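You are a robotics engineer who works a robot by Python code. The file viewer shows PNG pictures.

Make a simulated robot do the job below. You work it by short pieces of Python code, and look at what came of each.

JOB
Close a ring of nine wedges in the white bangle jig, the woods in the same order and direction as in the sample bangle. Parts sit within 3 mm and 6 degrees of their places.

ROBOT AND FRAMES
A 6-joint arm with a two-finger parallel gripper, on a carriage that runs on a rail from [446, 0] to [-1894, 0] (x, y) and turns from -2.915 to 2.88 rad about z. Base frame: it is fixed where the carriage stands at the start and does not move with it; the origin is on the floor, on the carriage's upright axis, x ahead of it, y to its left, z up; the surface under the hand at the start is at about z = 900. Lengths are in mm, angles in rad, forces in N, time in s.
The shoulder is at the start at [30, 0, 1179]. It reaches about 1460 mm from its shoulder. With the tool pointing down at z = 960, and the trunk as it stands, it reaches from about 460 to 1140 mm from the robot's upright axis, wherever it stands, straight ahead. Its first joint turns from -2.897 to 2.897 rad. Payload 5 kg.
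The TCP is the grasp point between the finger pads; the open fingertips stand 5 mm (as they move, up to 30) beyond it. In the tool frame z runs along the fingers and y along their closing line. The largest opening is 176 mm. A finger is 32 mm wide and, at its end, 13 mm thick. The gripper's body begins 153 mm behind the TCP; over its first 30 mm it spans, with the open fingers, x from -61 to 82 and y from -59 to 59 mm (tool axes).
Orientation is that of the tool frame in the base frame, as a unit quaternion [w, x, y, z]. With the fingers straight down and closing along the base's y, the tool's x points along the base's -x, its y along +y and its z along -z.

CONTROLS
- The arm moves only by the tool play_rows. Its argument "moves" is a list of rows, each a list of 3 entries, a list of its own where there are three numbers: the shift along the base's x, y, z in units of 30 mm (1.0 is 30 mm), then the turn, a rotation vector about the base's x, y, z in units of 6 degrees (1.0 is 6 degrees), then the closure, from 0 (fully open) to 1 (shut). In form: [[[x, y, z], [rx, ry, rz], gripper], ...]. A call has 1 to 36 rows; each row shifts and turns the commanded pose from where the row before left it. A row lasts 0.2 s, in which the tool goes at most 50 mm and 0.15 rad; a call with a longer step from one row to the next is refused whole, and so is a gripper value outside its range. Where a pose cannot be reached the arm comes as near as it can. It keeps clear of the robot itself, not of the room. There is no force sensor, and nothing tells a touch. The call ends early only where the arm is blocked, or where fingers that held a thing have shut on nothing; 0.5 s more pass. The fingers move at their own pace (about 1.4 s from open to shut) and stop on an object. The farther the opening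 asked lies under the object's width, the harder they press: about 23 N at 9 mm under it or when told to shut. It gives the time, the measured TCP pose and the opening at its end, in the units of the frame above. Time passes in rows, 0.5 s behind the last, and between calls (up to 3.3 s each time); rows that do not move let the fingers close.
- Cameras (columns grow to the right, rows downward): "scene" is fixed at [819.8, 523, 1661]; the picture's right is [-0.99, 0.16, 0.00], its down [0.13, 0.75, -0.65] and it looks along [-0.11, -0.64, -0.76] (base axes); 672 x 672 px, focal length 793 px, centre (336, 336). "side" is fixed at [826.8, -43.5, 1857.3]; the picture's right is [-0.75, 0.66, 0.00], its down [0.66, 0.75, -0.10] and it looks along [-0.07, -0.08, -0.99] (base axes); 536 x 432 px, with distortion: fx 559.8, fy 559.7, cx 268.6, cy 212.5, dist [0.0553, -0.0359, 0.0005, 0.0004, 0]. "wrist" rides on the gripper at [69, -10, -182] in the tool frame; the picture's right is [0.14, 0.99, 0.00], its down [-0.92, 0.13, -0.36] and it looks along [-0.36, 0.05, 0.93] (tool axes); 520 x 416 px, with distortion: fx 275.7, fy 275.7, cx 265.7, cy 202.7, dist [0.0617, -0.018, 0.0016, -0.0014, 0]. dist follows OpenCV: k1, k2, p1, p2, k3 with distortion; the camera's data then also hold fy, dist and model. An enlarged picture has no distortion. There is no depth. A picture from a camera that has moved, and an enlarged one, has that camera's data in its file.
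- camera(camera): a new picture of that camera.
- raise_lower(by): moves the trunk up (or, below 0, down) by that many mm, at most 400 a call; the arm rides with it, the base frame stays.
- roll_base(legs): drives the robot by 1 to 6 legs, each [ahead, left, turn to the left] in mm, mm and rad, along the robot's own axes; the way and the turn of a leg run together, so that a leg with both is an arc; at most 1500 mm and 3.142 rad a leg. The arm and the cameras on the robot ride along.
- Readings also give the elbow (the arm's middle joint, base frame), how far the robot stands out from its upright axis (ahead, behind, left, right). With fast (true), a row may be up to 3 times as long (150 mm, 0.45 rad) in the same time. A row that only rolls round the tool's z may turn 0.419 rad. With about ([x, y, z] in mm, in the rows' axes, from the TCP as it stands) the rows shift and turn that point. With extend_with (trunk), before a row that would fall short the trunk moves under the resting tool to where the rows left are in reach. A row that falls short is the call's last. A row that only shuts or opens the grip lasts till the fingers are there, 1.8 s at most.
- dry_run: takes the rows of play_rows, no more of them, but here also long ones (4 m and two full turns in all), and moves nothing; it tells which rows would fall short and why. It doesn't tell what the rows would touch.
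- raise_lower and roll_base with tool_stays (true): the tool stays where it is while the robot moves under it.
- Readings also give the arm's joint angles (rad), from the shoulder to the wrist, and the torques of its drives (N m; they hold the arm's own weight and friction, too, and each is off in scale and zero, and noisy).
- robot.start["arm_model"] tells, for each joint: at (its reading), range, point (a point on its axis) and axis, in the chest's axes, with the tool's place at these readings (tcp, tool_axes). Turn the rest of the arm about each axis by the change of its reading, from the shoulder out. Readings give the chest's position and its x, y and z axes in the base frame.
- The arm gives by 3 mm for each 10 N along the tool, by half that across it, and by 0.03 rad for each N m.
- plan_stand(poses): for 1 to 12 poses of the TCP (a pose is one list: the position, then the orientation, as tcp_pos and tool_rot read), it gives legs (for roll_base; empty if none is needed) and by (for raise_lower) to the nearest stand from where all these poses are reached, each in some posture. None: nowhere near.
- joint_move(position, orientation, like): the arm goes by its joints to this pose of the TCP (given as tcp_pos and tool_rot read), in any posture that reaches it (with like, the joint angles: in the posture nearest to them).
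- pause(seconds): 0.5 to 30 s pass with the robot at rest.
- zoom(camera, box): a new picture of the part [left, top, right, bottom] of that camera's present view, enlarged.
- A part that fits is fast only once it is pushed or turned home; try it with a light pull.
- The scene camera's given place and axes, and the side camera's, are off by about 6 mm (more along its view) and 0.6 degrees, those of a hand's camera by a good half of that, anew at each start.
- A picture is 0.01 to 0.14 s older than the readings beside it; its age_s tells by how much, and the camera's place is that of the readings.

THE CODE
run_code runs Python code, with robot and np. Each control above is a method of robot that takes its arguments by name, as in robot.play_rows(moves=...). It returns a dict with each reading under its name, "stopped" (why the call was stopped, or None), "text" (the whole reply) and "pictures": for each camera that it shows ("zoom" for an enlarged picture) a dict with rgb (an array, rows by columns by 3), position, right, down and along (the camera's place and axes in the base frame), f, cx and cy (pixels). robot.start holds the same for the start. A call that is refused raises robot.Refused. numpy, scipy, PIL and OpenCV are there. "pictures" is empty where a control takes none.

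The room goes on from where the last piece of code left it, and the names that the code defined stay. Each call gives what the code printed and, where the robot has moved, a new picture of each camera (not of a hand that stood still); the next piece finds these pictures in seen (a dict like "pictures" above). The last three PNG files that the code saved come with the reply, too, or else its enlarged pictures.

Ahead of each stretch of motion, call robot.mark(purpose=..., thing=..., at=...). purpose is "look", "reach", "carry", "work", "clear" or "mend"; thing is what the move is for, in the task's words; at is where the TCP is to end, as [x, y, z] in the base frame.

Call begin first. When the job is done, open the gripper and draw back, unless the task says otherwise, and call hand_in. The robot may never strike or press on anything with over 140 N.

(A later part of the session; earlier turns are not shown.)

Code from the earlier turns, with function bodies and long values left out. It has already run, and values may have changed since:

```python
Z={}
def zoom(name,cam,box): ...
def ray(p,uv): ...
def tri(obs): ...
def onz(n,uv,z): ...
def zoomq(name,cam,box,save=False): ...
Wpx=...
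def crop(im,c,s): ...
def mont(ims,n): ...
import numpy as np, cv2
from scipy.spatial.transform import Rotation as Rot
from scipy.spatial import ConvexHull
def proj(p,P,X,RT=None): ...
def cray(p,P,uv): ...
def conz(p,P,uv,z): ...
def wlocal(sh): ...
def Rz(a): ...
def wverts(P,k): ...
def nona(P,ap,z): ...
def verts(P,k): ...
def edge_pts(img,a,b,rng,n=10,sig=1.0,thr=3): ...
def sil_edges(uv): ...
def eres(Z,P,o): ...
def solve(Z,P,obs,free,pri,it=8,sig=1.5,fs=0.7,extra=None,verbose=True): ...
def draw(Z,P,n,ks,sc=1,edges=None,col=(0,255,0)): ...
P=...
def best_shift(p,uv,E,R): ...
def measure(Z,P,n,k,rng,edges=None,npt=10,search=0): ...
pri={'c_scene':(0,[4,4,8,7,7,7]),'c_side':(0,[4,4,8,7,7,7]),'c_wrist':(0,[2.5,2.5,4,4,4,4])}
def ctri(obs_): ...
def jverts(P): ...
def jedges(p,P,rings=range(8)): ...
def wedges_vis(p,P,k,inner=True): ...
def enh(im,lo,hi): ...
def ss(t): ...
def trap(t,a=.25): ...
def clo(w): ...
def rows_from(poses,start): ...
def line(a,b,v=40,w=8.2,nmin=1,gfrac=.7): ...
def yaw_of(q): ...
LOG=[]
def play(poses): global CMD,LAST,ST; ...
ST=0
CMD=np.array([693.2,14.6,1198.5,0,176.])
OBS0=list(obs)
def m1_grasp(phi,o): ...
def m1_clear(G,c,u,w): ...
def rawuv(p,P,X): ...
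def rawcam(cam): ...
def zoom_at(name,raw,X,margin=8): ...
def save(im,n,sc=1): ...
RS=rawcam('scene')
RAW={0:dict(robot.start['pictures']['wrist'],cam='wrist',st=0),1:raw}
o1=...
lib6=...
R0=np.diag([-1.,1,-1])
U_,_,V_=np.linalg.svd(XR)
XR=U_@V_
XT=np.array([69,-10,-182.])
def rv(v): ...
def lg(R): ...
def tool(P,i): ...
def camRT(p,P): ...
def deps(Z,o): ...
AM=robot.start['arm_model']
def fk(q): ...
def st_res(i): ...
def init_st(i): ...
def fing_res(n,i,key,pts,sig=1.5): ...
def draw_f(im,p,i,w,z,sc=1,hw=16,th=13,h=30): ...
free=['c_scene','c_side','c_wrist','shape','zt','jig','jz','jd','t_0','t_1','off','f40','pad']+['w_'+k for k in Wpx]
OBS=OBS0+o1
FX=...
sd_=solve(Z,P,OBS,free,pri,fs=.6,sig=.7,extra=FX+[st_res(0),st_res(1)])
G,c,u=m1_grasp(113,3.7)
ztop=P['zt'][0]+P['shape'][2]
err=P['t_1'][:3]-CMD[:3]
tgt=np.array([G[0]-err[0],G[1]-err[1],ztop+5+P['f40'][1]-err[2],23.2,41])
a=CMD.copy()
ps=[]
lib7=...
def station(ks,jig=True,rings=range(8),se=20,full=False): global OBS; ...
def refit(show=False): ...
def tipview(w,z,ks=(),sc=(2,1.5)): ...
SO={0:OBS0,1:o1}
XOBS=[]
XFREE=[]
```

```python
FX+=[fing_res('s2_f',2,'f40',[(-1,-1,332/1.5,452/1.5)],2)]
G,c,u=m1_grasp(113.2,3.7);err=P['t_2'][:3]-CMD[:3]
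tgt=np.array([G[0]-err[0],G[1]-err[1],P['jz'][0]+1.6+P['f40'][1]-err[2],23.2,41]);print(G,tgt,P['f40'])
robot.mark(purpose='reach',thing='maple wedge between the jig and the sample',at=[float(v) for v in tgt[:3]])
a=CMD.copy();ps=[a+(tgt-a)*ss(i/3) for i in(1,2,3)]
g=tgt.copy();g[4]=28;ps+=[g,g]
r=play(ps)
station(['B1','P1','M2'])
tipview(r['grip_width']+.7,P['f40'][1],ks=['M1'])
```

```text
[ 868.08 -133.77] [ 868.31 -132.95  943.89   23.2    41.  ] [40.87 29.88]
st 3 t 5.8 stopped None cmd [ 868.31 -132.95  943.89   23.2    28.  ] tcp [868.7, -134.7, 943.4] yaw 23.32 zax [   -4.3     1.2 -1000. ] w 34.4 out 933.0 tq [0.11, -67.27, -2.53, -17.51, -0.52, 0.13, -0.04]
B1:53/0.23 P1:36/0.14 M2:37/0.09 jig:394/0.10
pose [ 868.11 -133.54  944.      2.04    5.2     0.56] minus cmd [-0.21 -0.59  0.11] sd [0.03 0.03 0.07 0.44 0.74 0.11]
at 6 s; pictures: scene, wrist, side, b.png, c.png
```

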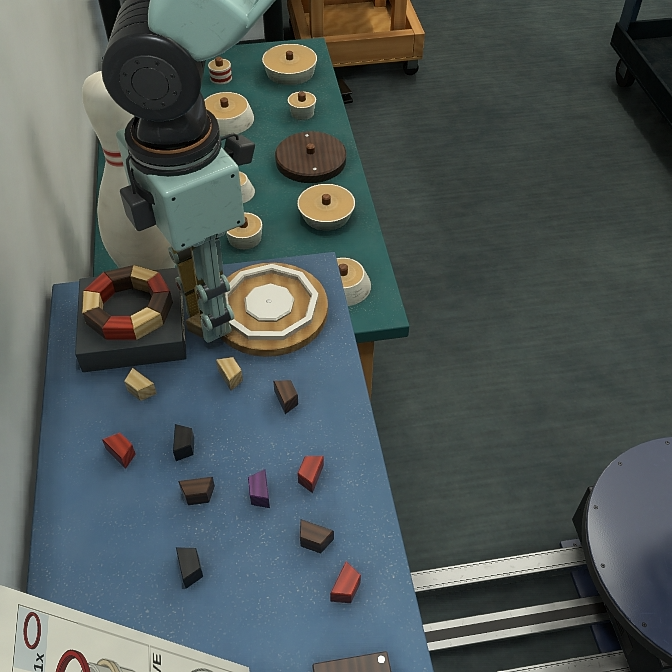

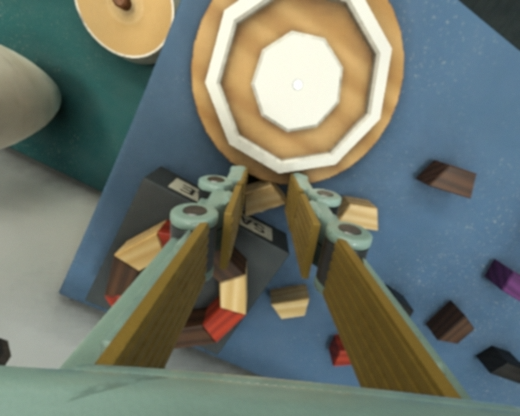

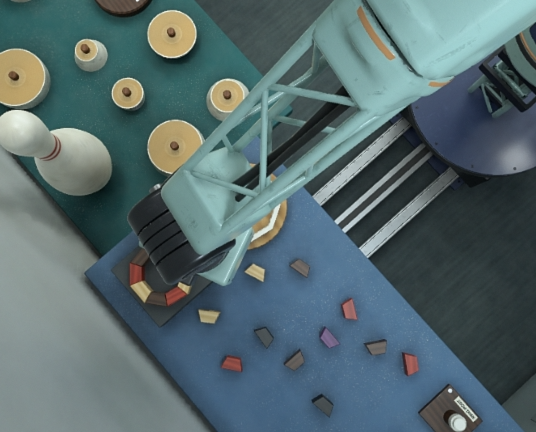

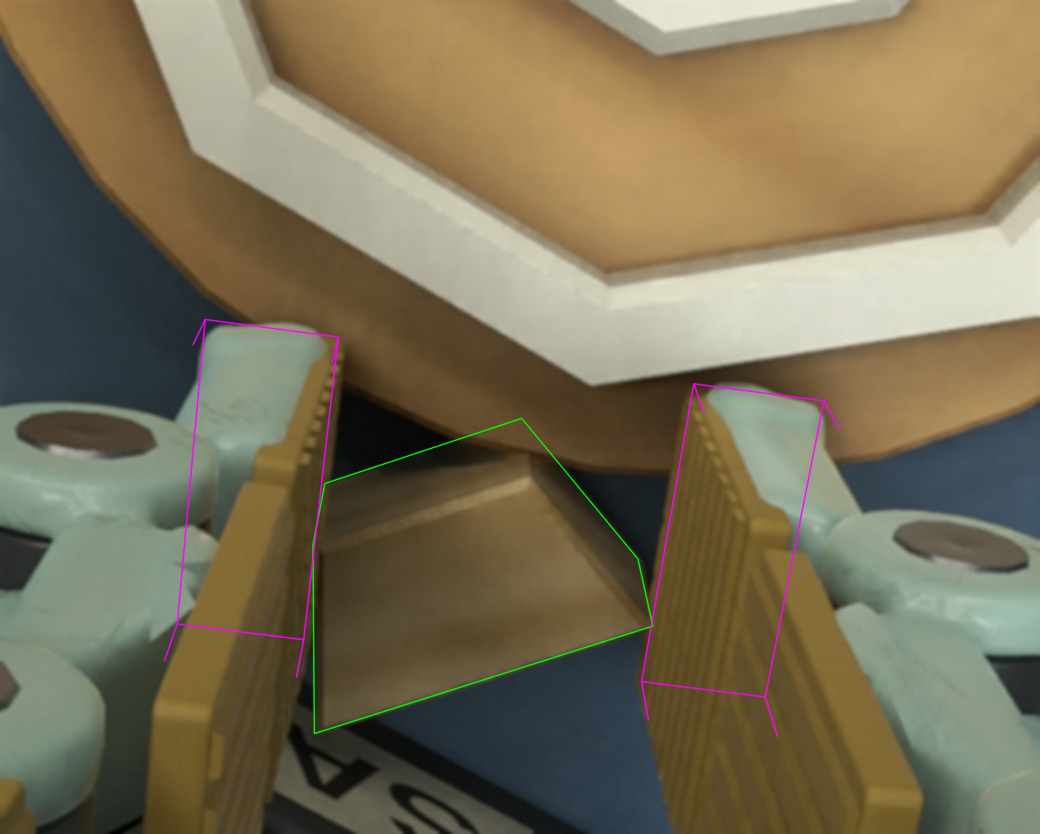

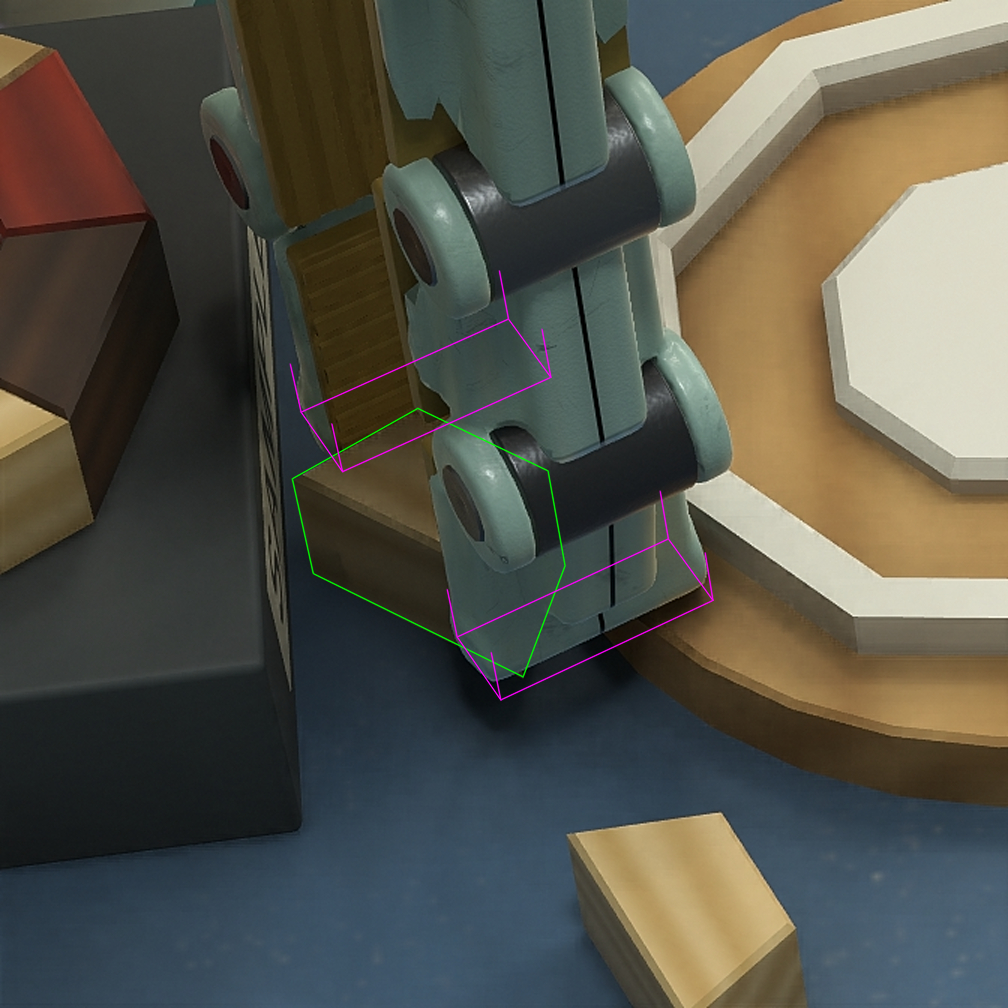

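```python
lib8=r'''
def transit(a,b,h,tu=3,td=3,v=42,w=8.3,lead=1.6,tail=1.4,gat=2):
    a=np.array(a,float);b=np.array(b,float)
    m=max(np.linalg.norm((b-a)[:2])/v,abs(b[3]-a[3])/w,1.5);acc=min(2.,m);th=m+acc
    T=int(np.ceil(lead+th+tail));th=T-lead-tail;out=[]
    for t in range(1,T+1):
        p=a+(b-a)*trap((t-lead)/th,min(.5,acc/th))
        p[2]=a[2]+(h-a[2])*ss(t/tu)-(h-b[2])*ss((t-(T-td))/td);p[4]=b[4] if t>gat else a[4];out.append(p)
    return out
def wrap(a): return (a+180)%360-180
def slot(ang,dr=0,dt=0):
    a=np.radians(P['jig'][2]+ang);r=(P['jd'][1]+P['jd'][2])/2+dr
    return np.array([P['jig'][0]+r*np.cos(a)-dt*np.sin(a),P['jig'][1]+r*np.sin(a)+dt*np.cos(a),np.degrees(a)])
def to_slot(w,zb,tp,yaw,s,hz):
    d=wrap(s[2]-w[2]);xy=s[:2]+Rz(np.radians(d))[:2,:2]@(tp[:2]-w[:2])
    return np.array([xy[0],xy[1],tp[2]+(P['jz'][0]+.85+hz-zb),yaw+d])
'''
open('lib.py','a').write(lib8);exec(lib8)
w=P['w_M1'].copy();w[:2]+=.5*c
tp=to_slot(w,P['zt'][0],P['t_3'][:3],CMD[3],slot(120),11);err=P['t_3'][:3]-CMD[:3]
tgt=np.r_[tp[:3]-err,tp[3],28]
ps=transit(CMD,tgt,CMD[2]+44,lead=2);print(np.array(ps))
robot.mark(purpose='carry',thing='maple wedge to its place in the jig',at=[float(tgt[0]),float(tgt[1]),float(tgt[2]-11)])
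r=play(ps)
station(['B1','P1','M2','M3','R2','K1','R1'])
s=slot(120);P['w_h']=np.array([s[0],s[1],s[2],P['jz'][0]+11.85,0,0])
tipview(r['grip_width']+.2,P['f40'][1],ks=['h'])
```

```text
[[ 868.31 -132.95  955.3    23.2    28.  ]
 [ 868.31 -132.95  976.48   23.2    28.  ]
 [ 865.43 -132.76  987.89   25.24   28.  ]
 [ 856.77 -132.21  987.89   31.37   28.  ]
 [ 845.22 -131.48  987.89   39.53   28.  ]
 [ 833.67 -130.74  987.89   47.7    28.  ]
 [ 822.12 -130.01  987.89   55.86   28.  ]
 [ 810.58 -129.28  987.89   64.03   28.  ]
 [ 799.03 -128.54  987.89   72.19   28.  ]
 [ 787.48 -127.81  987.89   80.36   28.  ]
 [ 776.4  -127.1   987.89   88.2    28.  ]
 [ 770.04 -126.7   982.97   92.69   28.  ]
 [ 769.01 -126.63  973.83   93.42   28.  ]
 [ 769.01 -126.63  968.91   93.42   28.  ]]
st 4 t 9.1 stopped None cmd [ 769.01 -126.63  968.91   93.42   28.  ] tcp [770.3, -128.0, 968.8] yaw 93.56 zax [   -0.1     2.8 -1000. ] w 34.4 out 834.0 tq [-0.34, -59.59, -1.12, -16.17, -0.54, 0.3, -0.02]
B1:53/0.19 P1:20/0.26 M2:27/0.06 M3:58/0.19 R2:57/0.24 K1:45/0.46 R1:57/0.40 jig:370/0.11
pose [ 769.89 -127.24  968.9     1.79    2.3     1.15] minus cmd [ 0.88 -0.6  -0.01] sd [0.02 0.02 0.05 0.26 0.21 0.08]
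at 9 s; pictures: scene, wrist, side, b.png, c.png
```

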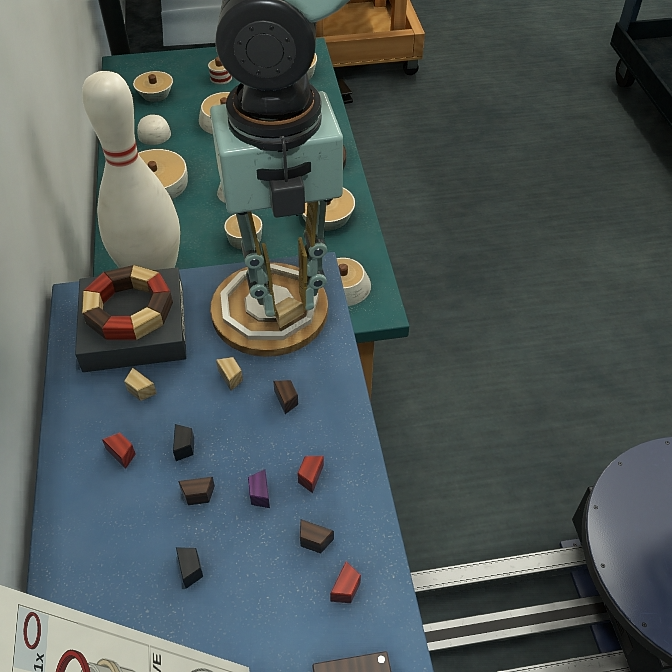

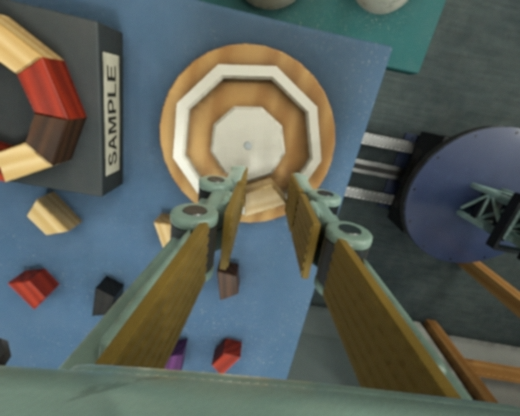

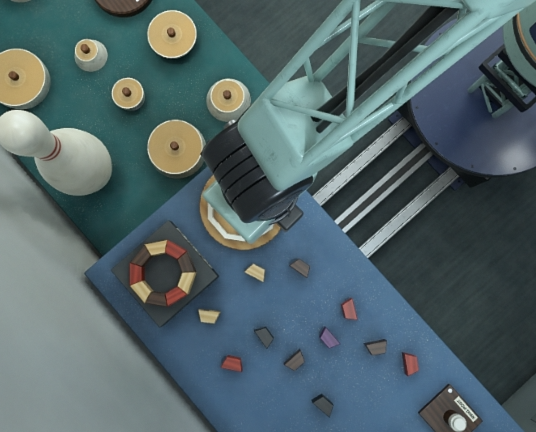

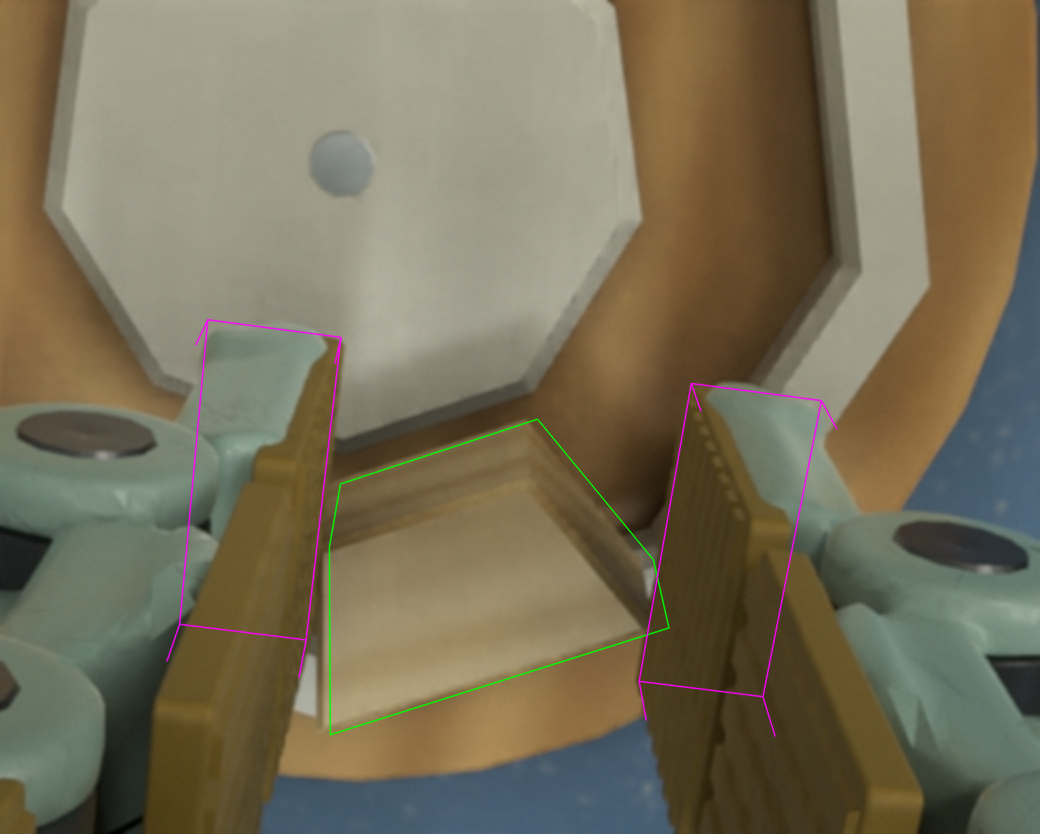

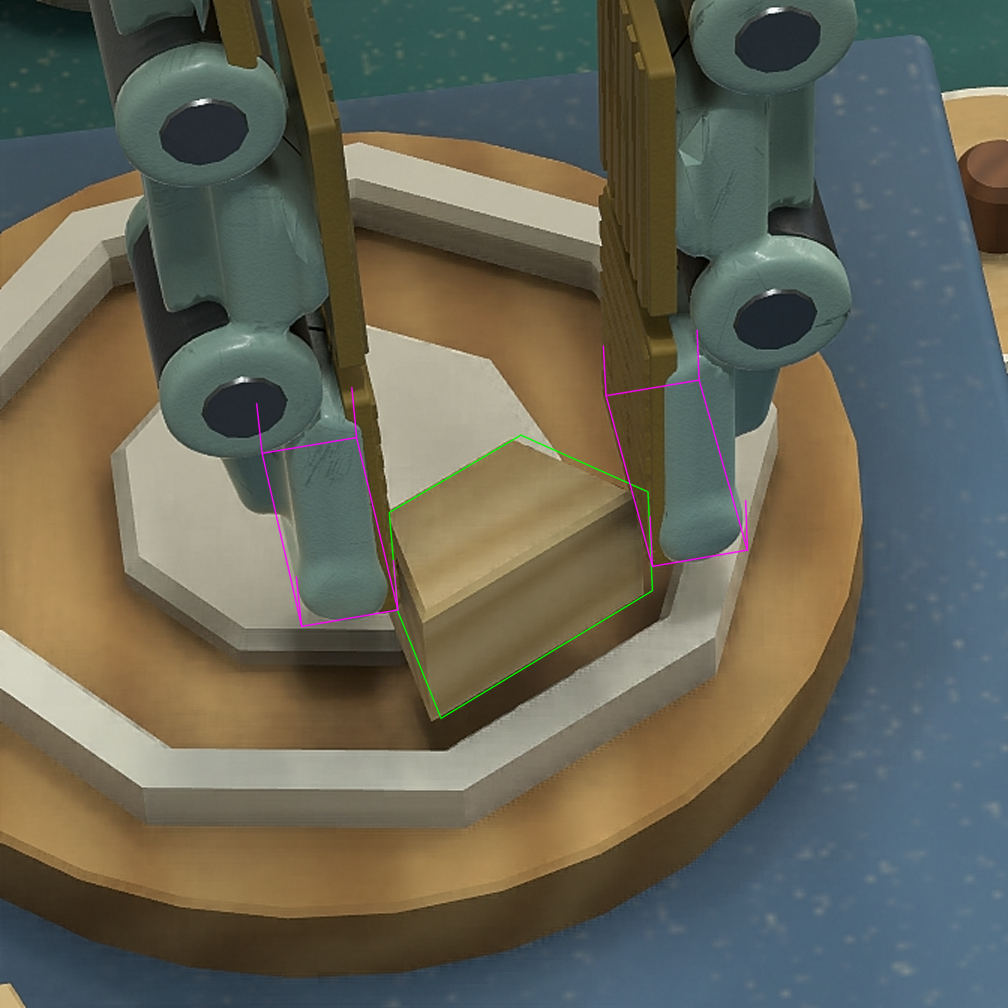

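```python
lib9=r'''
PLACED=[]
def occluders(i,skip=None,fence=True):
    H=[]
    if i is not None:
        R,t=tool(P,i);w=LOG[i]['w']+.6;z=P['f40'][1]
        for sy in(1,-1):
            for hw,y0,y1,z0,z1 in((16.5,0,13.5,-.3,30),(19,0,27,26,190)):
                H.append(ConvexHull(np.array([[sx*hw,sy*(w/2+a),z-b] for b in(z0,z1) for sx in(1,-1) for a in(y0,y1)])@R.T+t).equations)
    for k in PLACED+(['h'] if i is not None and LOG[i].get('held') else []):
        if k!=skip: H.append(ConvexHull(verts(P,k)).equations)
    if fence and skip!='jig':
        V=jverts(P)
        for a in range(9): H.append(ConvexHull(V[[r*9+b for r in range(5) for b in(a,(a+1)%9)]]).equations)
        H.append(ConvexHull(V[45:]).equations)
    return H
def unocc(o,H):
    if o is None: return None
    n,k,I,J,Q=o;p=Z[n];V=verts(P,k);uv=proj(p,P,V);d=uv[J]-uv[I];s=((Q-uv[I])*d).sum(1)/(d*d).sum(1)
    X=V[I]+s[:,None]*(V[J]-V[I]);t=camRT(p,P)[1];D=t-X;D/=np.linalg.norm(D,axis=1)[:,None];ok=np.ones(len(X),bool)
    for E in H:
        a=D@E[:,:3].T;b=X@E[:,:3].T+E[:,3]
        with np.errstate(all='ignore'): q=-b/a
        lo=np.maximum(np.where(a<0,q,-1e9).max(1),.5);hi=np.where(a>0,q,1e9).min(1);ok&=~(hi>lo)
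    return (n,k,I[ok],J[ok],Q[ok]) if ok.sum()>5 else None
def fit_wedge(k,names,i,search=0,prior=None):
    for rng,se,fs in[(6,search,5),(4,0,2),(2,0,.8),(1.5,0,.6)]:
        H=occluders(i,k)
        o=[unocc(measure(Z,P,n,k,rng,edges=wedges_vis(Z[n],P,k,rng<3),npt=16,search=se),H) for n in names];o=[x for x in o if x]
        sd=solve(Z,P,o,['w_'+k],{'w_'+k:prior or (P['w_'+k].copy(),[2,2,4,2,3,3][:len(P['w_'+k])])},fs=fs,sig=.7,verbose=False)
    print(k,P['w_'+k],'sd',sd['w_'+k],' '.join('%s:%d/%.2f'%(x[0],len(x[2]),np.median(abs(eres(Z,P,x)))) for x in o))
    return o
def rel(w,ang):
    s=slot(ang);a=np.radians(s[2]);d=w[:2]-s[:2]
    return np.array([d@[np.cos(a),np.sin(a)],d@[-np.sin(a),np.cos(a)],wrap(w[2]-s[2])]+([w[3]-.85-P['jz'][0],w[4],w[5]] if len(w)>3 else []))
def show(ks,i=None,fing=True):
    i=ST if i is None else i;ims=[]
    for n,sc in(('w%d_f'%i,672/417),('s%d_f'%i,1)):
        im=draw(Z,P,n,ks,sc)
        if fing: im=draw_f(im,Z[n],i,LOG[i]['w']+.4,P['f40'][1],sc=sc,h=6)
        ims.append(im[:671])
    save(np.hstack(ims),'b')
def tippics():
    i=ST;R,t=tool(P,i);c=t+R@[0,0,P['f40'][1]]
    p=zoomq('w%d_f'%i,'wrist',[205,140,335,244]);p['st']=i
    uv=rawuv(RS,P,c)[0];zoomq('s%d_f'%i,'scene',[uv[0]-56,uv[1]-56,uv[0]+56,uv[1]+56])
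    return ['w%d_f'%i,'s%d_f'%i]
'''
open('lib.py','a').write(lib9);exec(lib9)
P['f34']=np.array([34.4,30.]);pri['f34']=([34.4,30],[1,3])
FX+=[fing_res('w4_f',4,'f34',[(1,1,691/2,386/2),(-1,1,639/2,680/2),(1,-1,342/2,339/2)]),fing_res('s4_f',4,'f34',[(-1,-1,399/1.5,609/1.5),(-1,1,653/1.5,567/1.5)],1)]
refit()
fit_wedge('h',['w4_f','s4_f'],4);print('radial, tangential, yaw, height, tilts',rel(P['w_h'],120),P['f34'],P['f40'],P['pad'])
show(['h'])
```

```text
n 6167 med|r| 0.12 frac>2 0.004
c_wrist [ 0.74 -1.75  0.9   0.37  3.24  5.24] [0.23 0.22 0.98 0.79 0.92 1.51]
shape [29.05 19.03 20.97  0.88 19.99] [0.05 0.03 0.04 0.01 0.04]
zt [899.63] [1.]
jig [ 791.27 -155.18    0.02] [0.37 0.37 0.1 ]
jz [912.83   7.9    4.94] [0.99 0.04 0.05]
0 cmd [ 693.2   14.6 1198.5    0.   176. ] true-cmd [ 0.2  -0.79  0.11] [-1.75 -0.1   0.03]
1 cmd [ 858.15 -124.33 1060.     23.     41.  ] true-cmd [-0.12 -2.32  0.47] [ 1.62  6.28 -4.06]
2 cmd [ 868.14 -131.62  955.17   23.2    41.  ] true-cmd [-0.27 -1.06  0.33] [-0.95  4.15  0.86]
3 cmd [ 868.31 -132.95  943.89   23.2    28.  ] true-cmd [-0.24 -0.84  0.12] [1.15 5.01 0.77]
4 cmd [ 769.01 -126.63  968.91   93.42   28.  ] true-cmd [ 0.72 -0.93  0.05] [1.61 1.12 1.28]
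h [ 772.4  -120.04  119.65  924.44    0.12    0.37] sd [0.02 0.02 0.12 0.03 0.09 0.1 ] w4_f:138/0.20 s4_f:102/0.07
radial, tangential, yaw, height, tilts [-0.43 -1.24 -0.36 10.76  0.12  0.37] [34.5  29.96] [40.92 29.78] [15.82]
at 9 s; pictures: b.png
```

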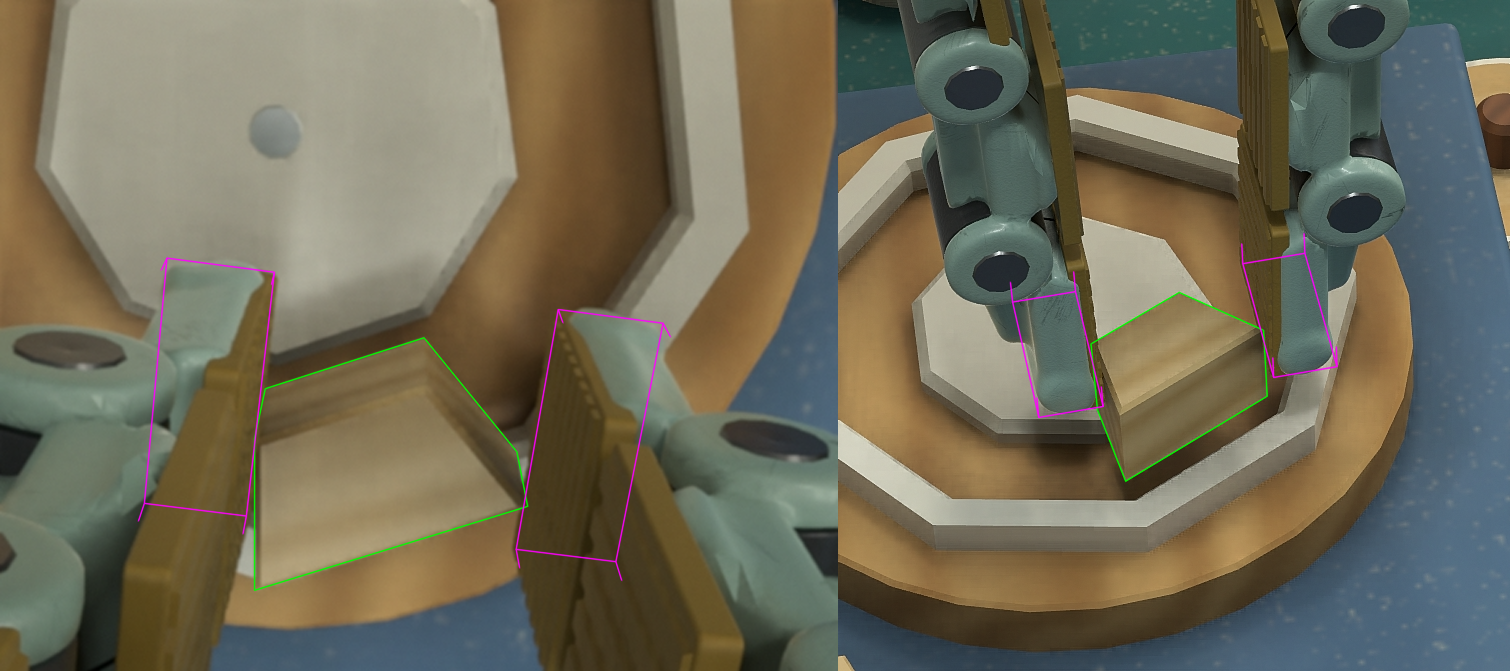

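```python
lib10=r'''
def lower(ang,dr=.2,dt=0,hz=.1,n=3):
    w=P['w_h'];t=P['t_%d'%ST][:3];tp=to_slot(w,w[3],t,CMD[3],slot(ang,dr,dt),hz)
    tgt=np.r_[CMD[:3]+tp[:3]-t,tp[3],CMD[4]];a=CMD.copy();ps=[]
    for i in range(0,n+1):
        p=tgt.copy();p[2]=a[2]+(tgt[2]-a[2])*ss((i+.5)/(n+.5));ps.append(p)
    P['w_h']=w+np.r_[slot(ang,dr,dt)[:2]-w[:2],tgt[3]-a[3],tgt[2]-a[2],0,0]
    r=play(ps);LOG[-1]['held']=True;return r
def grasp_pose(k,off,yaw_near,depth=11):
    w=P['w_'+k];a=np.radians(w[2]);yaw=w[2]-90;yaw+=180*np.round((yaw_near-yaw)/180)
    return np.array([w[0]-off*np.sin(a),w[1]+off*np.cos(a),P['zt'][0]+P['shape'][2]-depth+30,yaw])
def fclear(g,w,ks):
    a=np.radians(g[3]+90);c=np.array([np.cos(a),np.sin(a)]);u=np.array([-c[1],c[0]])
    pts=[g[:2]+sg*c*(w/2+t)+u*e for sg in(1,-1) for t in np.linspace(0,13,6) for e in np.linspace(-16,16,17)]
    return {k:round(min(-cv2.pointPolygonTest(verts(P,k)[:4,:2].astype(np.float32),(float(p[0]),float(p[1])),True) for p in pts),1) for k in ks}
def station(ks=None,se=12):
    i=ST;raw=rawcam('wrist');RAW[i]=raw;init_st(i)
    ks=[k for k in (LOOSE if ks is None else ks) if rawuv(raw,P,verts(P,k))[:,1].max()<365 and zoom_at('w%d_%s'%(i,k),raw,verts(P,k)) is not None]
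    jig=rawuv(raw,P,verts(P,'jig'))[:,1].mean()<350 and zoom_at('w%d_jig'%i,raw,verts(P,'jig')) is not None
    for rng,s_,fs in[(4,se,20),(3,0,1.5),(2,0,.6)]:
        H=occluders(i,fence=False)
        o=[measure(Z,P,'w%d_%s'%(i,k),k,rng,search=s_) for k in ks]
        if jig: o.append(measure(Z,P,'w%d_jig'%i,'jig',rng,edges=jedges(Z['w%d_jig'%i],P),search=s_))
        o=[x for x in (unocc(x,H) for x in o) if x and len(x[2])>=25]
        sd=solve(Z,P,o,['t_%d'%i],pri,fs=fs,sig=.7,extra=[st_res(i)],verbose=False)
        if fs>10: solve(Z,P,o,['t_%d'%i],pri,fs=2,sig=.7,extra=[st_res(i)],verbose=False)
    print(' '.join('%s:%d/%.2f'%(x[1],len(x[2]),np.median(abs(eres(Z,P,x)))) for x in o))
    SO[i]=[x for x in o if np.median(abs(eres(Z,P,x)))<.8]
    print('pose',P['t_%d'%i],'minus cmd',P['t_%d'%i][:3]-CMD[:3],'sd',sd['t_%d'%i])
'''
open('lib.py','a').write(lib10);exec(lib10)
LOOSE=[k for k in Wpx if k!='M1']
r=lower(120)
station();fit_wedge('h',tippics(),ST);print(rel(P['w_h'],120));show(['h'])
PLAN=[('B3',160,7,150),('R2',200,7,62),('M3',240,7,131),('B2',280,7,0),('R3',320,7,55),('R1',80,-7,-53),('B1',40,-7,-76),('M2',0,0,-69)]
left=list(LOOSE)
for k,a,off,y in PLAN:
    left.remove(k);g=grasp_pose(k,off,y);cl=fclear(g,31,left);m=min(cl,key=cl.get);print(k,g,m,cl[m])
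```

```text
st 5 t 10.1 stopped None cmd [ 767.67 -126.73  958.25   93.79   28.  ] tcp [768.4, -127.3, 959.5] yaw 93.56 zax [   -0.1     2.8 -1000. ] w 34.4 out 832.0 tq [-0.31, -59.16, -2.14, -15.27, -0.6, 0.0, -0.05]
M3:59/0.16 R1:58/0.36 jig:330/0.09
pose [ 768.22 -127.37  959.15    1.34   -1.01   -4.98] minus cmd [ 0.56 -0.64  0.9 ] sd [0.04 0.03 0.08 0.6  0.65 0.1 ]
h [ 770.94 -119.82  119.65  914.58   -0.05    0.27] sd [0.02 0.02 0.13 0.03 0.1  0.11] w5_f:138/0.21 s5_f:82/0.13
[ 0.5  -0.09 -0.37  0.9  -0.05  0.27]
B3 [787.58 161.97 939.59 150.11] R2 22.2
R2 [771.63  84.18 939.59  61.85] P1 17.2
M3 [959.57 -59.94 939.59 131.46] R1 42.8
B2 [902.23  93.98 939.59  -0.75] K1 17.5
R3 [761.   225.6  939.59  55.32] P1 88.6
R1 [978.88  22.59 939.59 -52.97] K1 31.9
B1 [788.22 -20.63 939.59 -76.36] M2 25.9
M2 [847.75 -57.45 939.59 -68.8 ] K1 59.4
at 10 s; pictures: scene, wrist, side, b.png
```

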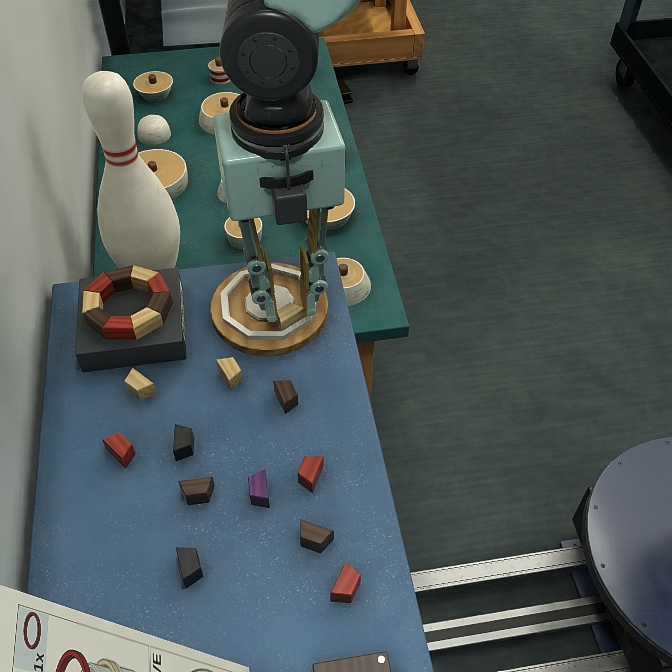

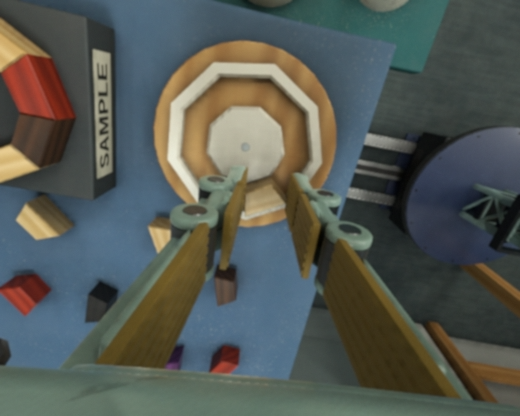

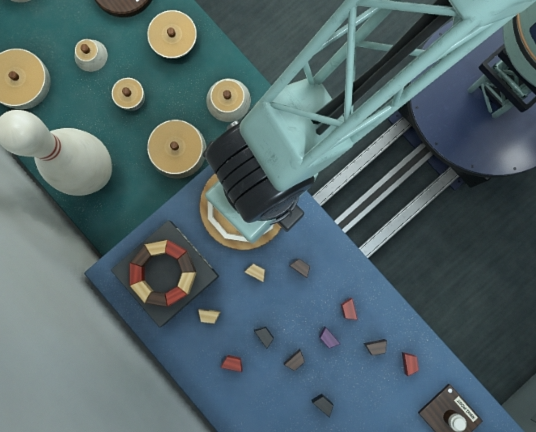

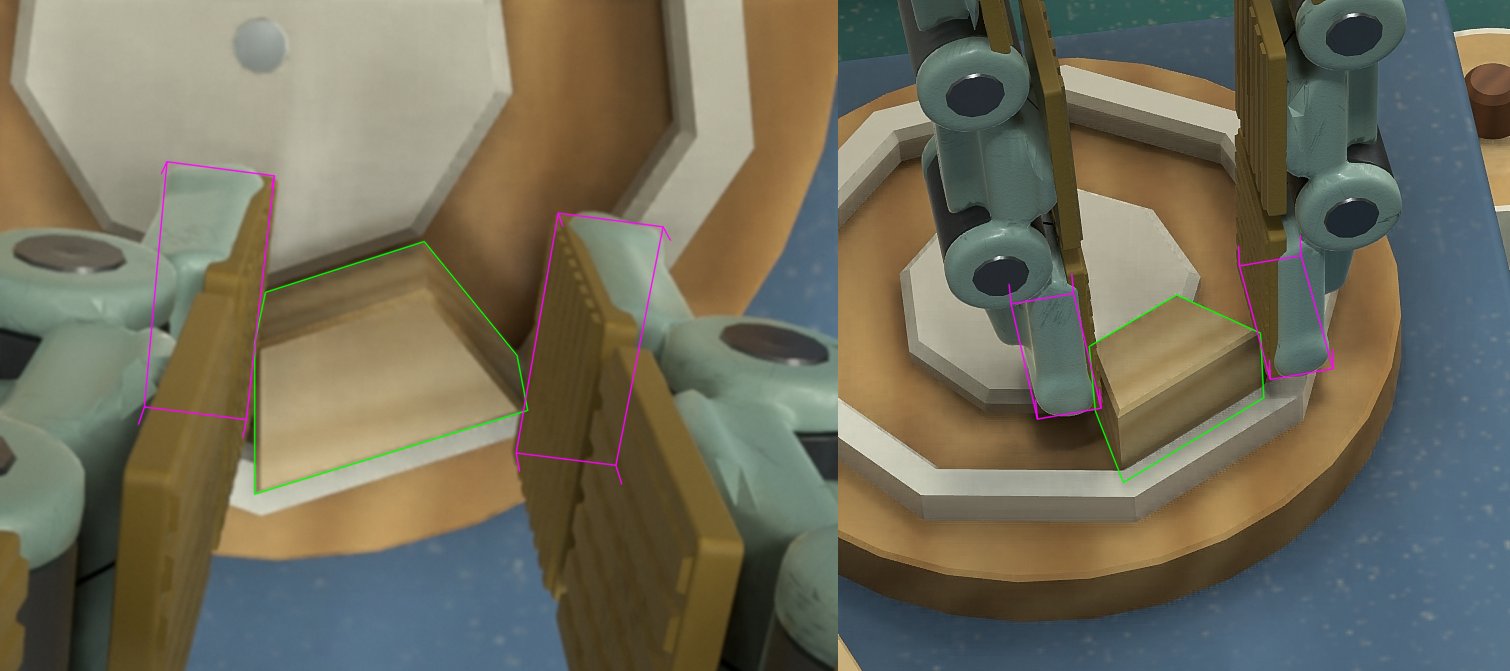

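```python
lib11=r'''
def release(name,wopen,dz=0,up=24):
    a=CMD.copy();ps=[]
    robot.mark(purpose='clear',thing=name,at=[float(a[0]),float(a[1]),float(a[2]+up)])
    if dz>.35: a[2]-=dz;ps.append(a.copy())
    a[4]=wopen;ps.append(a.copy())
    for f in(.25,.75,1): b=a.copy();b[2]+=up*f;ps.append(b)
    return play(ps)
ERR=np.array([0.1,-.9,.3])
def pick(k,name,off,yaw,depth=11,h=985,close=True):
    g=grasp_pose(k,off,yaw,depth);tgt=np.r_[g[:3]-ERR,g[3],31]
    ps=transit(CMD,tgt,max(h,CMD[2]),tu=2,td=4,lead=0,tail=2.2,gat=0)
    if close: c=tgt.copy();c[4]=12;ps+=[tgt,c]
    robot.mark(purpose='reach',thing=name,at=[float(v) for v in g[:3]])
    r=play(ps);LOOSE.remove(k);w=P['w_'+k];P['w_h']=np.r_[w,P['zt'][0],0,0];LOG[-1]['held']=True
    station();fit_wedge('h',tippics(),ST,search=8);inhand();show(['h']);return r
def inhand():
    w=P['w_h'];R,t=tool(P,ST);t=t+R@[0,0,30];a=np.radians(w[2]);d=t[:2]-w[:2]
    print('tips rel. wedge: radial %.2f offset %.2f depth %.2f'%(d@[np.cos(a),np.sin(a)],d@[-np.sin(a),np.cos(a)],w[3]+P['shape'][2]-t[2]))
SLOT={}
def check_ring(side=True):
    ns=['rs%d'%ST]+(['rd%d'%ST] if side else [])
    zoomq(ns[0],'scene',[269-56,298-56,269+56,298+56]);zoomq('rd%d'%ST,'side',[243-50,205-40,243+50,205+40])
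    for k in PLACED:
        for rng,fs in[(4,2),(2,.8),(1.5,.6)]:
            H=occluders(None,k)
            o=[unocc(measure(Z,P,n,k,rng,edges=[(8+a,8+(a+1)%4) for a in range(4) if n[1]=='d']+wedges_vis(Z[n],P,k,n[1]=='s'),npt=14),H) for n in ns];o=[x for x in o if x]
            solve(Z,P,o,['w_'+k],{'w_'+k:(P['w_'+k].copy(),[1,1,2,1,1,1])},fs=fs,sig=.7,verbose=False)
        print(k,SLOT[k],'rad,tan,yaw,h,tilts',rel(P['w_'+k],SLOT[k]),' '.join('%d/%.2f'%(len(x[2]),np.median(abs(eres(Z,P,x)))) for x in o))
    save(np.hstack([draw(Z,P,ns[0],PLACED)[:671],draw(Z,P,'rd%d'%ST,PLACED,672/434)[:671]]),'c')
def placed(k,ang):
    w=P['w_h'].copy();w[3:]=[P['jz'][0]+.85,0,0];P['w_'+k+'j']=w;PLACED.append(k+'j');SLOT[k+'j']=ang
def carry(name,ang,hz=25,dt=0,dr=.2,hh=36):
    w=P['w_h'];t=P['t_%d'%ST][:3];s=slot(ang,dr,dt);tp=to_slot(w,w[3],t,CMD[3]+np.degrees(P['t_%d'%ST][5]*1e-3),s,hz)
    tgt=np.r_[tp[:3]-ERR,tp[3],CMD[4]];ps=transit(CMD,tgt,tgt[2]-hz+hh,lead=1.8,tail=1.2)
    robot.mark(purpose='carry',thing=name+' to its place in the jig',at=[float(tp[0]),float(tp[1]),float(tp[2]-hz)])
    r=play(ps);LOG[-1]['held']=True;P['w_h']=np.r_[s,P['jz'][0]+.85+hz,0,0]
    station();P['w_h'][[0,1,3]]+=P['t_%d'%ST][:3]-tp[:3]
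    fit_wedge('h',tippics(),ST,search=4);print('rad,tan,yaw,h,tilts',rel(P['w_h'],ang));inhand();show(['h']+PLACED[-1:]);return r
'''
open('lib.py','a').write(lib11);exec(lib11)
placed('M1',120)
r=release('maple wedge',41,dz=.8,up=20)
r=pick('B3','brown wedge',8,150)
check_ring()
```

```text
st 6 t 12.0 stopped None cmd [ 767.67 -126.73  977.45   93.79   41.  ] tcp [769.3, -127.6, 979.0] yaw 93.81 zax [    2.8     0.1 -1000. ] w 41.6 out 831.0 tq [-0.47, -59.02, -1.81, -15.75, -0.53, 0.13, 0.01]
st 7 t 16.0 stopped None cmd [788.35 162.37 939.29 150.11  12.  ] tcp [789.4, 161.3, 939.4] yaw 150.09 zax [    0.9    -4.4 -1000. ] w 19.5 out 874.0 tq [-0.88, -62.84, -1.68, -16.09, -0.62, 0.1, -0.08]
B1:41/0.24 R2:60/0.20 K2:60/0.09 P1:58/0.14
pose [788.51 161.21 939.28  -2.54  -2.39   1.03] minus cmd [ 0.16 -1.16 -0.02] sd [0.03 0.02 0.06 0.43 0.72 0.09]
h [ 781.44  165.37 -119.57  899.52   -0.24    0.33] sd [0.03 0.03 0.13 0.06 0.2  0.16] w7_f:68/0.43 s7_f:48/0.14
tips rel. wedge: radial 0.16 offset 8.31 depth 11.21
M1j 120 rad,tan,yaw,h,tilts [ 0.8   0.36 -0.08  1.81 -0.9   3.36] 67/0.11
at 16 s; pictures: scene, wrist, side, b.png, c.png
```

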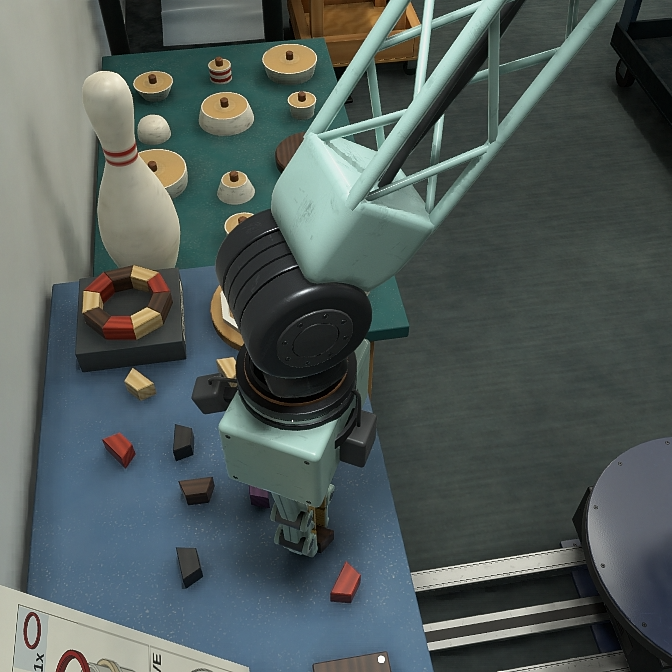

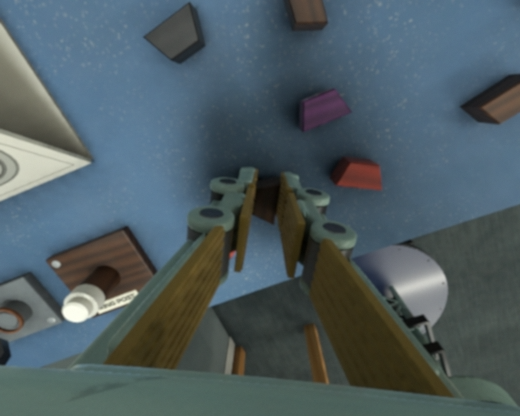

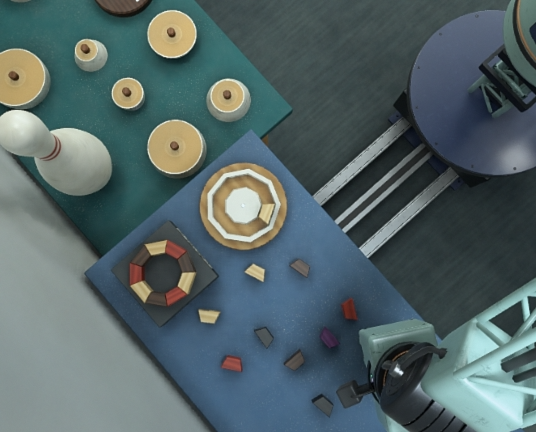

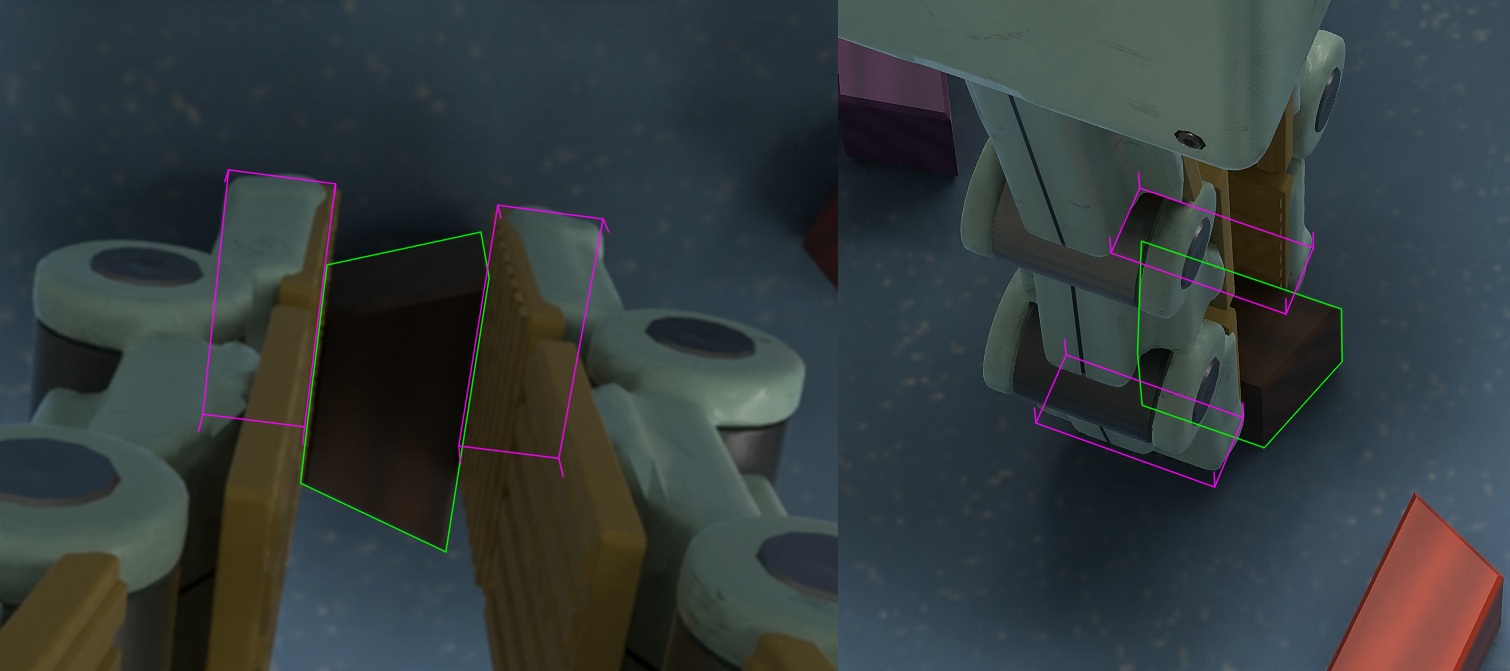

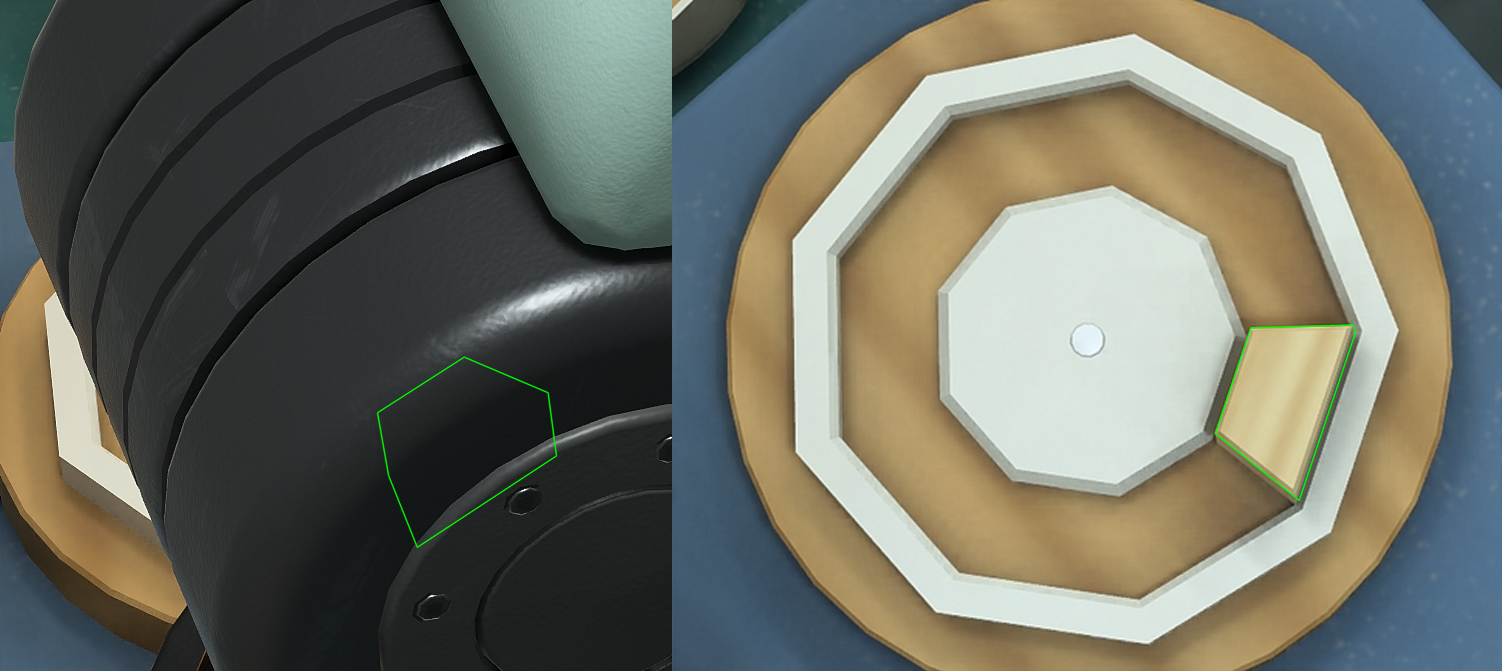

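```python
lib12=r'''
def fit_flat(k,ns,i=None,top=False):
    P['w_'+k][3:]=[P['jz'][0]+.85,0,0];p0=P['w_'+k].copy()
    for rng,fs in[(3,1.5),(1.5,.8),(1.5,.6)]:
        H=occluders(i,k)
        o=[unocc(measure(Z,P,n,k,rng,edges=wedges_vis(Z[n],P,k),npt=14),H) for n in ns];o=[x for x in o if x]
        if not o: print(k,'unseen');return
        solve(Z,P,o,['w_'+k],{'w_'+k:(p0,[1,1,2,.01,.01,.01])},fs=fs,sig=.7,verbose=False)
    print(k,SLOT[k],'rad,tan,yaw',rel(P['w_'+k],SLOT[k])[:3],' '.join('%d/%.2f'%(len(x[2]),np.median(abs(eres(Z,P,x)))) for x in o))
def check_side():
    n='rd%d'%ST;zoomq(n,'side',[243-50,205-40,243+50,205+40])
    for k in PLACED: fit_flat(k,[n])
    save(np.hstack([draw(Z,P,n,[],1.4),draw(Z,P,n,PLACED,1.4)]),'c')
def lower(ang,dr=.1,dt=0,hz=-.2,n=5,side=0):
    w=P['w_h'];t=P['t_%d'%ST][:3];tp=to_slot(w,w[3],t,CMD[3],slot(ang,dr,dt),hz)
    tgt=np.r_[CMD[:3]+tp[:3]-t,tp[3],CMD[4]];a=CMD.copy();ps=[];e=slot(ang,0,1)[:2]-slot(ang)[:2]
    for i in range(0,n+1):
        f=ss((i+.5)/(n+.5));p=tgt.copy();p[2]=a[2]+(tgt[2]-a[2])*f;p[:2]+=e*side*(1-ss((f-.35)/.6));ps.append(p)
    P['w_h']=w+np.r_[slot(ang,dr,dt)[:2]-w[:2],tgt[3]-a[3],tgt[2]-a[2],0,0]
    r=play(ps);LOG[-1]['held']=True
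    station();P['w_h'][[0,1,3]]+=P['t_%d'%ST][:3]-tp[:3]
    fit_wedge('h',tippics(),ST);print('rad,tan,yaw,h,tilts',rel(P['w_h'],ang));inhand();show(['h']+PLACED[-1:]);return r
'''
open('lib.py','a').write(lib12);exec(lib12)
P['w_M1j'][:3]=slot(120,.5,0);check_side()
r=carry('brown wedge',160,dt=.8,dr=.1)
fit_flat('M1j',['w%d_f'%ST,'s%d_f'%ST],ST)
```

```text
M1j 120 rad,tan,yaw [ 0.59 -0.06  0.06] 92/0.17
st 8 t 19.4 stopped None cmd [ 750.01 -148.9   978.14   69.76   12.  ] tcp [751.3, -149.4, 977.9] yaw 69.8 zax [   -1.     -5.6 -1000. ] w 19.5 out 821.0 tq [0.72, -58.48, -2.23, -15.91, -0.41, 0.17, -0.21]
M3:60/0.28 B1:55/0.23 jig:262/0.10
pose [ 751.   -149.31  978.26   -4.14   -0.07    0.29] minus cmd [ 0.99 -0.42  0.12] sd [0.04 0.05 0.1  0.63 0.35 0.17]
h [ 753.99 -141.68  160.09  938.57    0.02    0.07] sd [0.02 0.02 0.1  0.03 0.11 0.12] w8_f:94/0.21 s8_f:96/0.19
rad,tan,yaw,h,tilts [-0.65  0.05  0.08 24.89  0.02  0.07]
tips rel. wedge: radial 0.17 offset 8.31 depth 11.28
M1j 120 rad,tan,yaw [ 0.59 -0.07 -0.07] 9/0.06 107/0.09
at 19 s; pictures: scene, wrist, side, c.png, b.png
```

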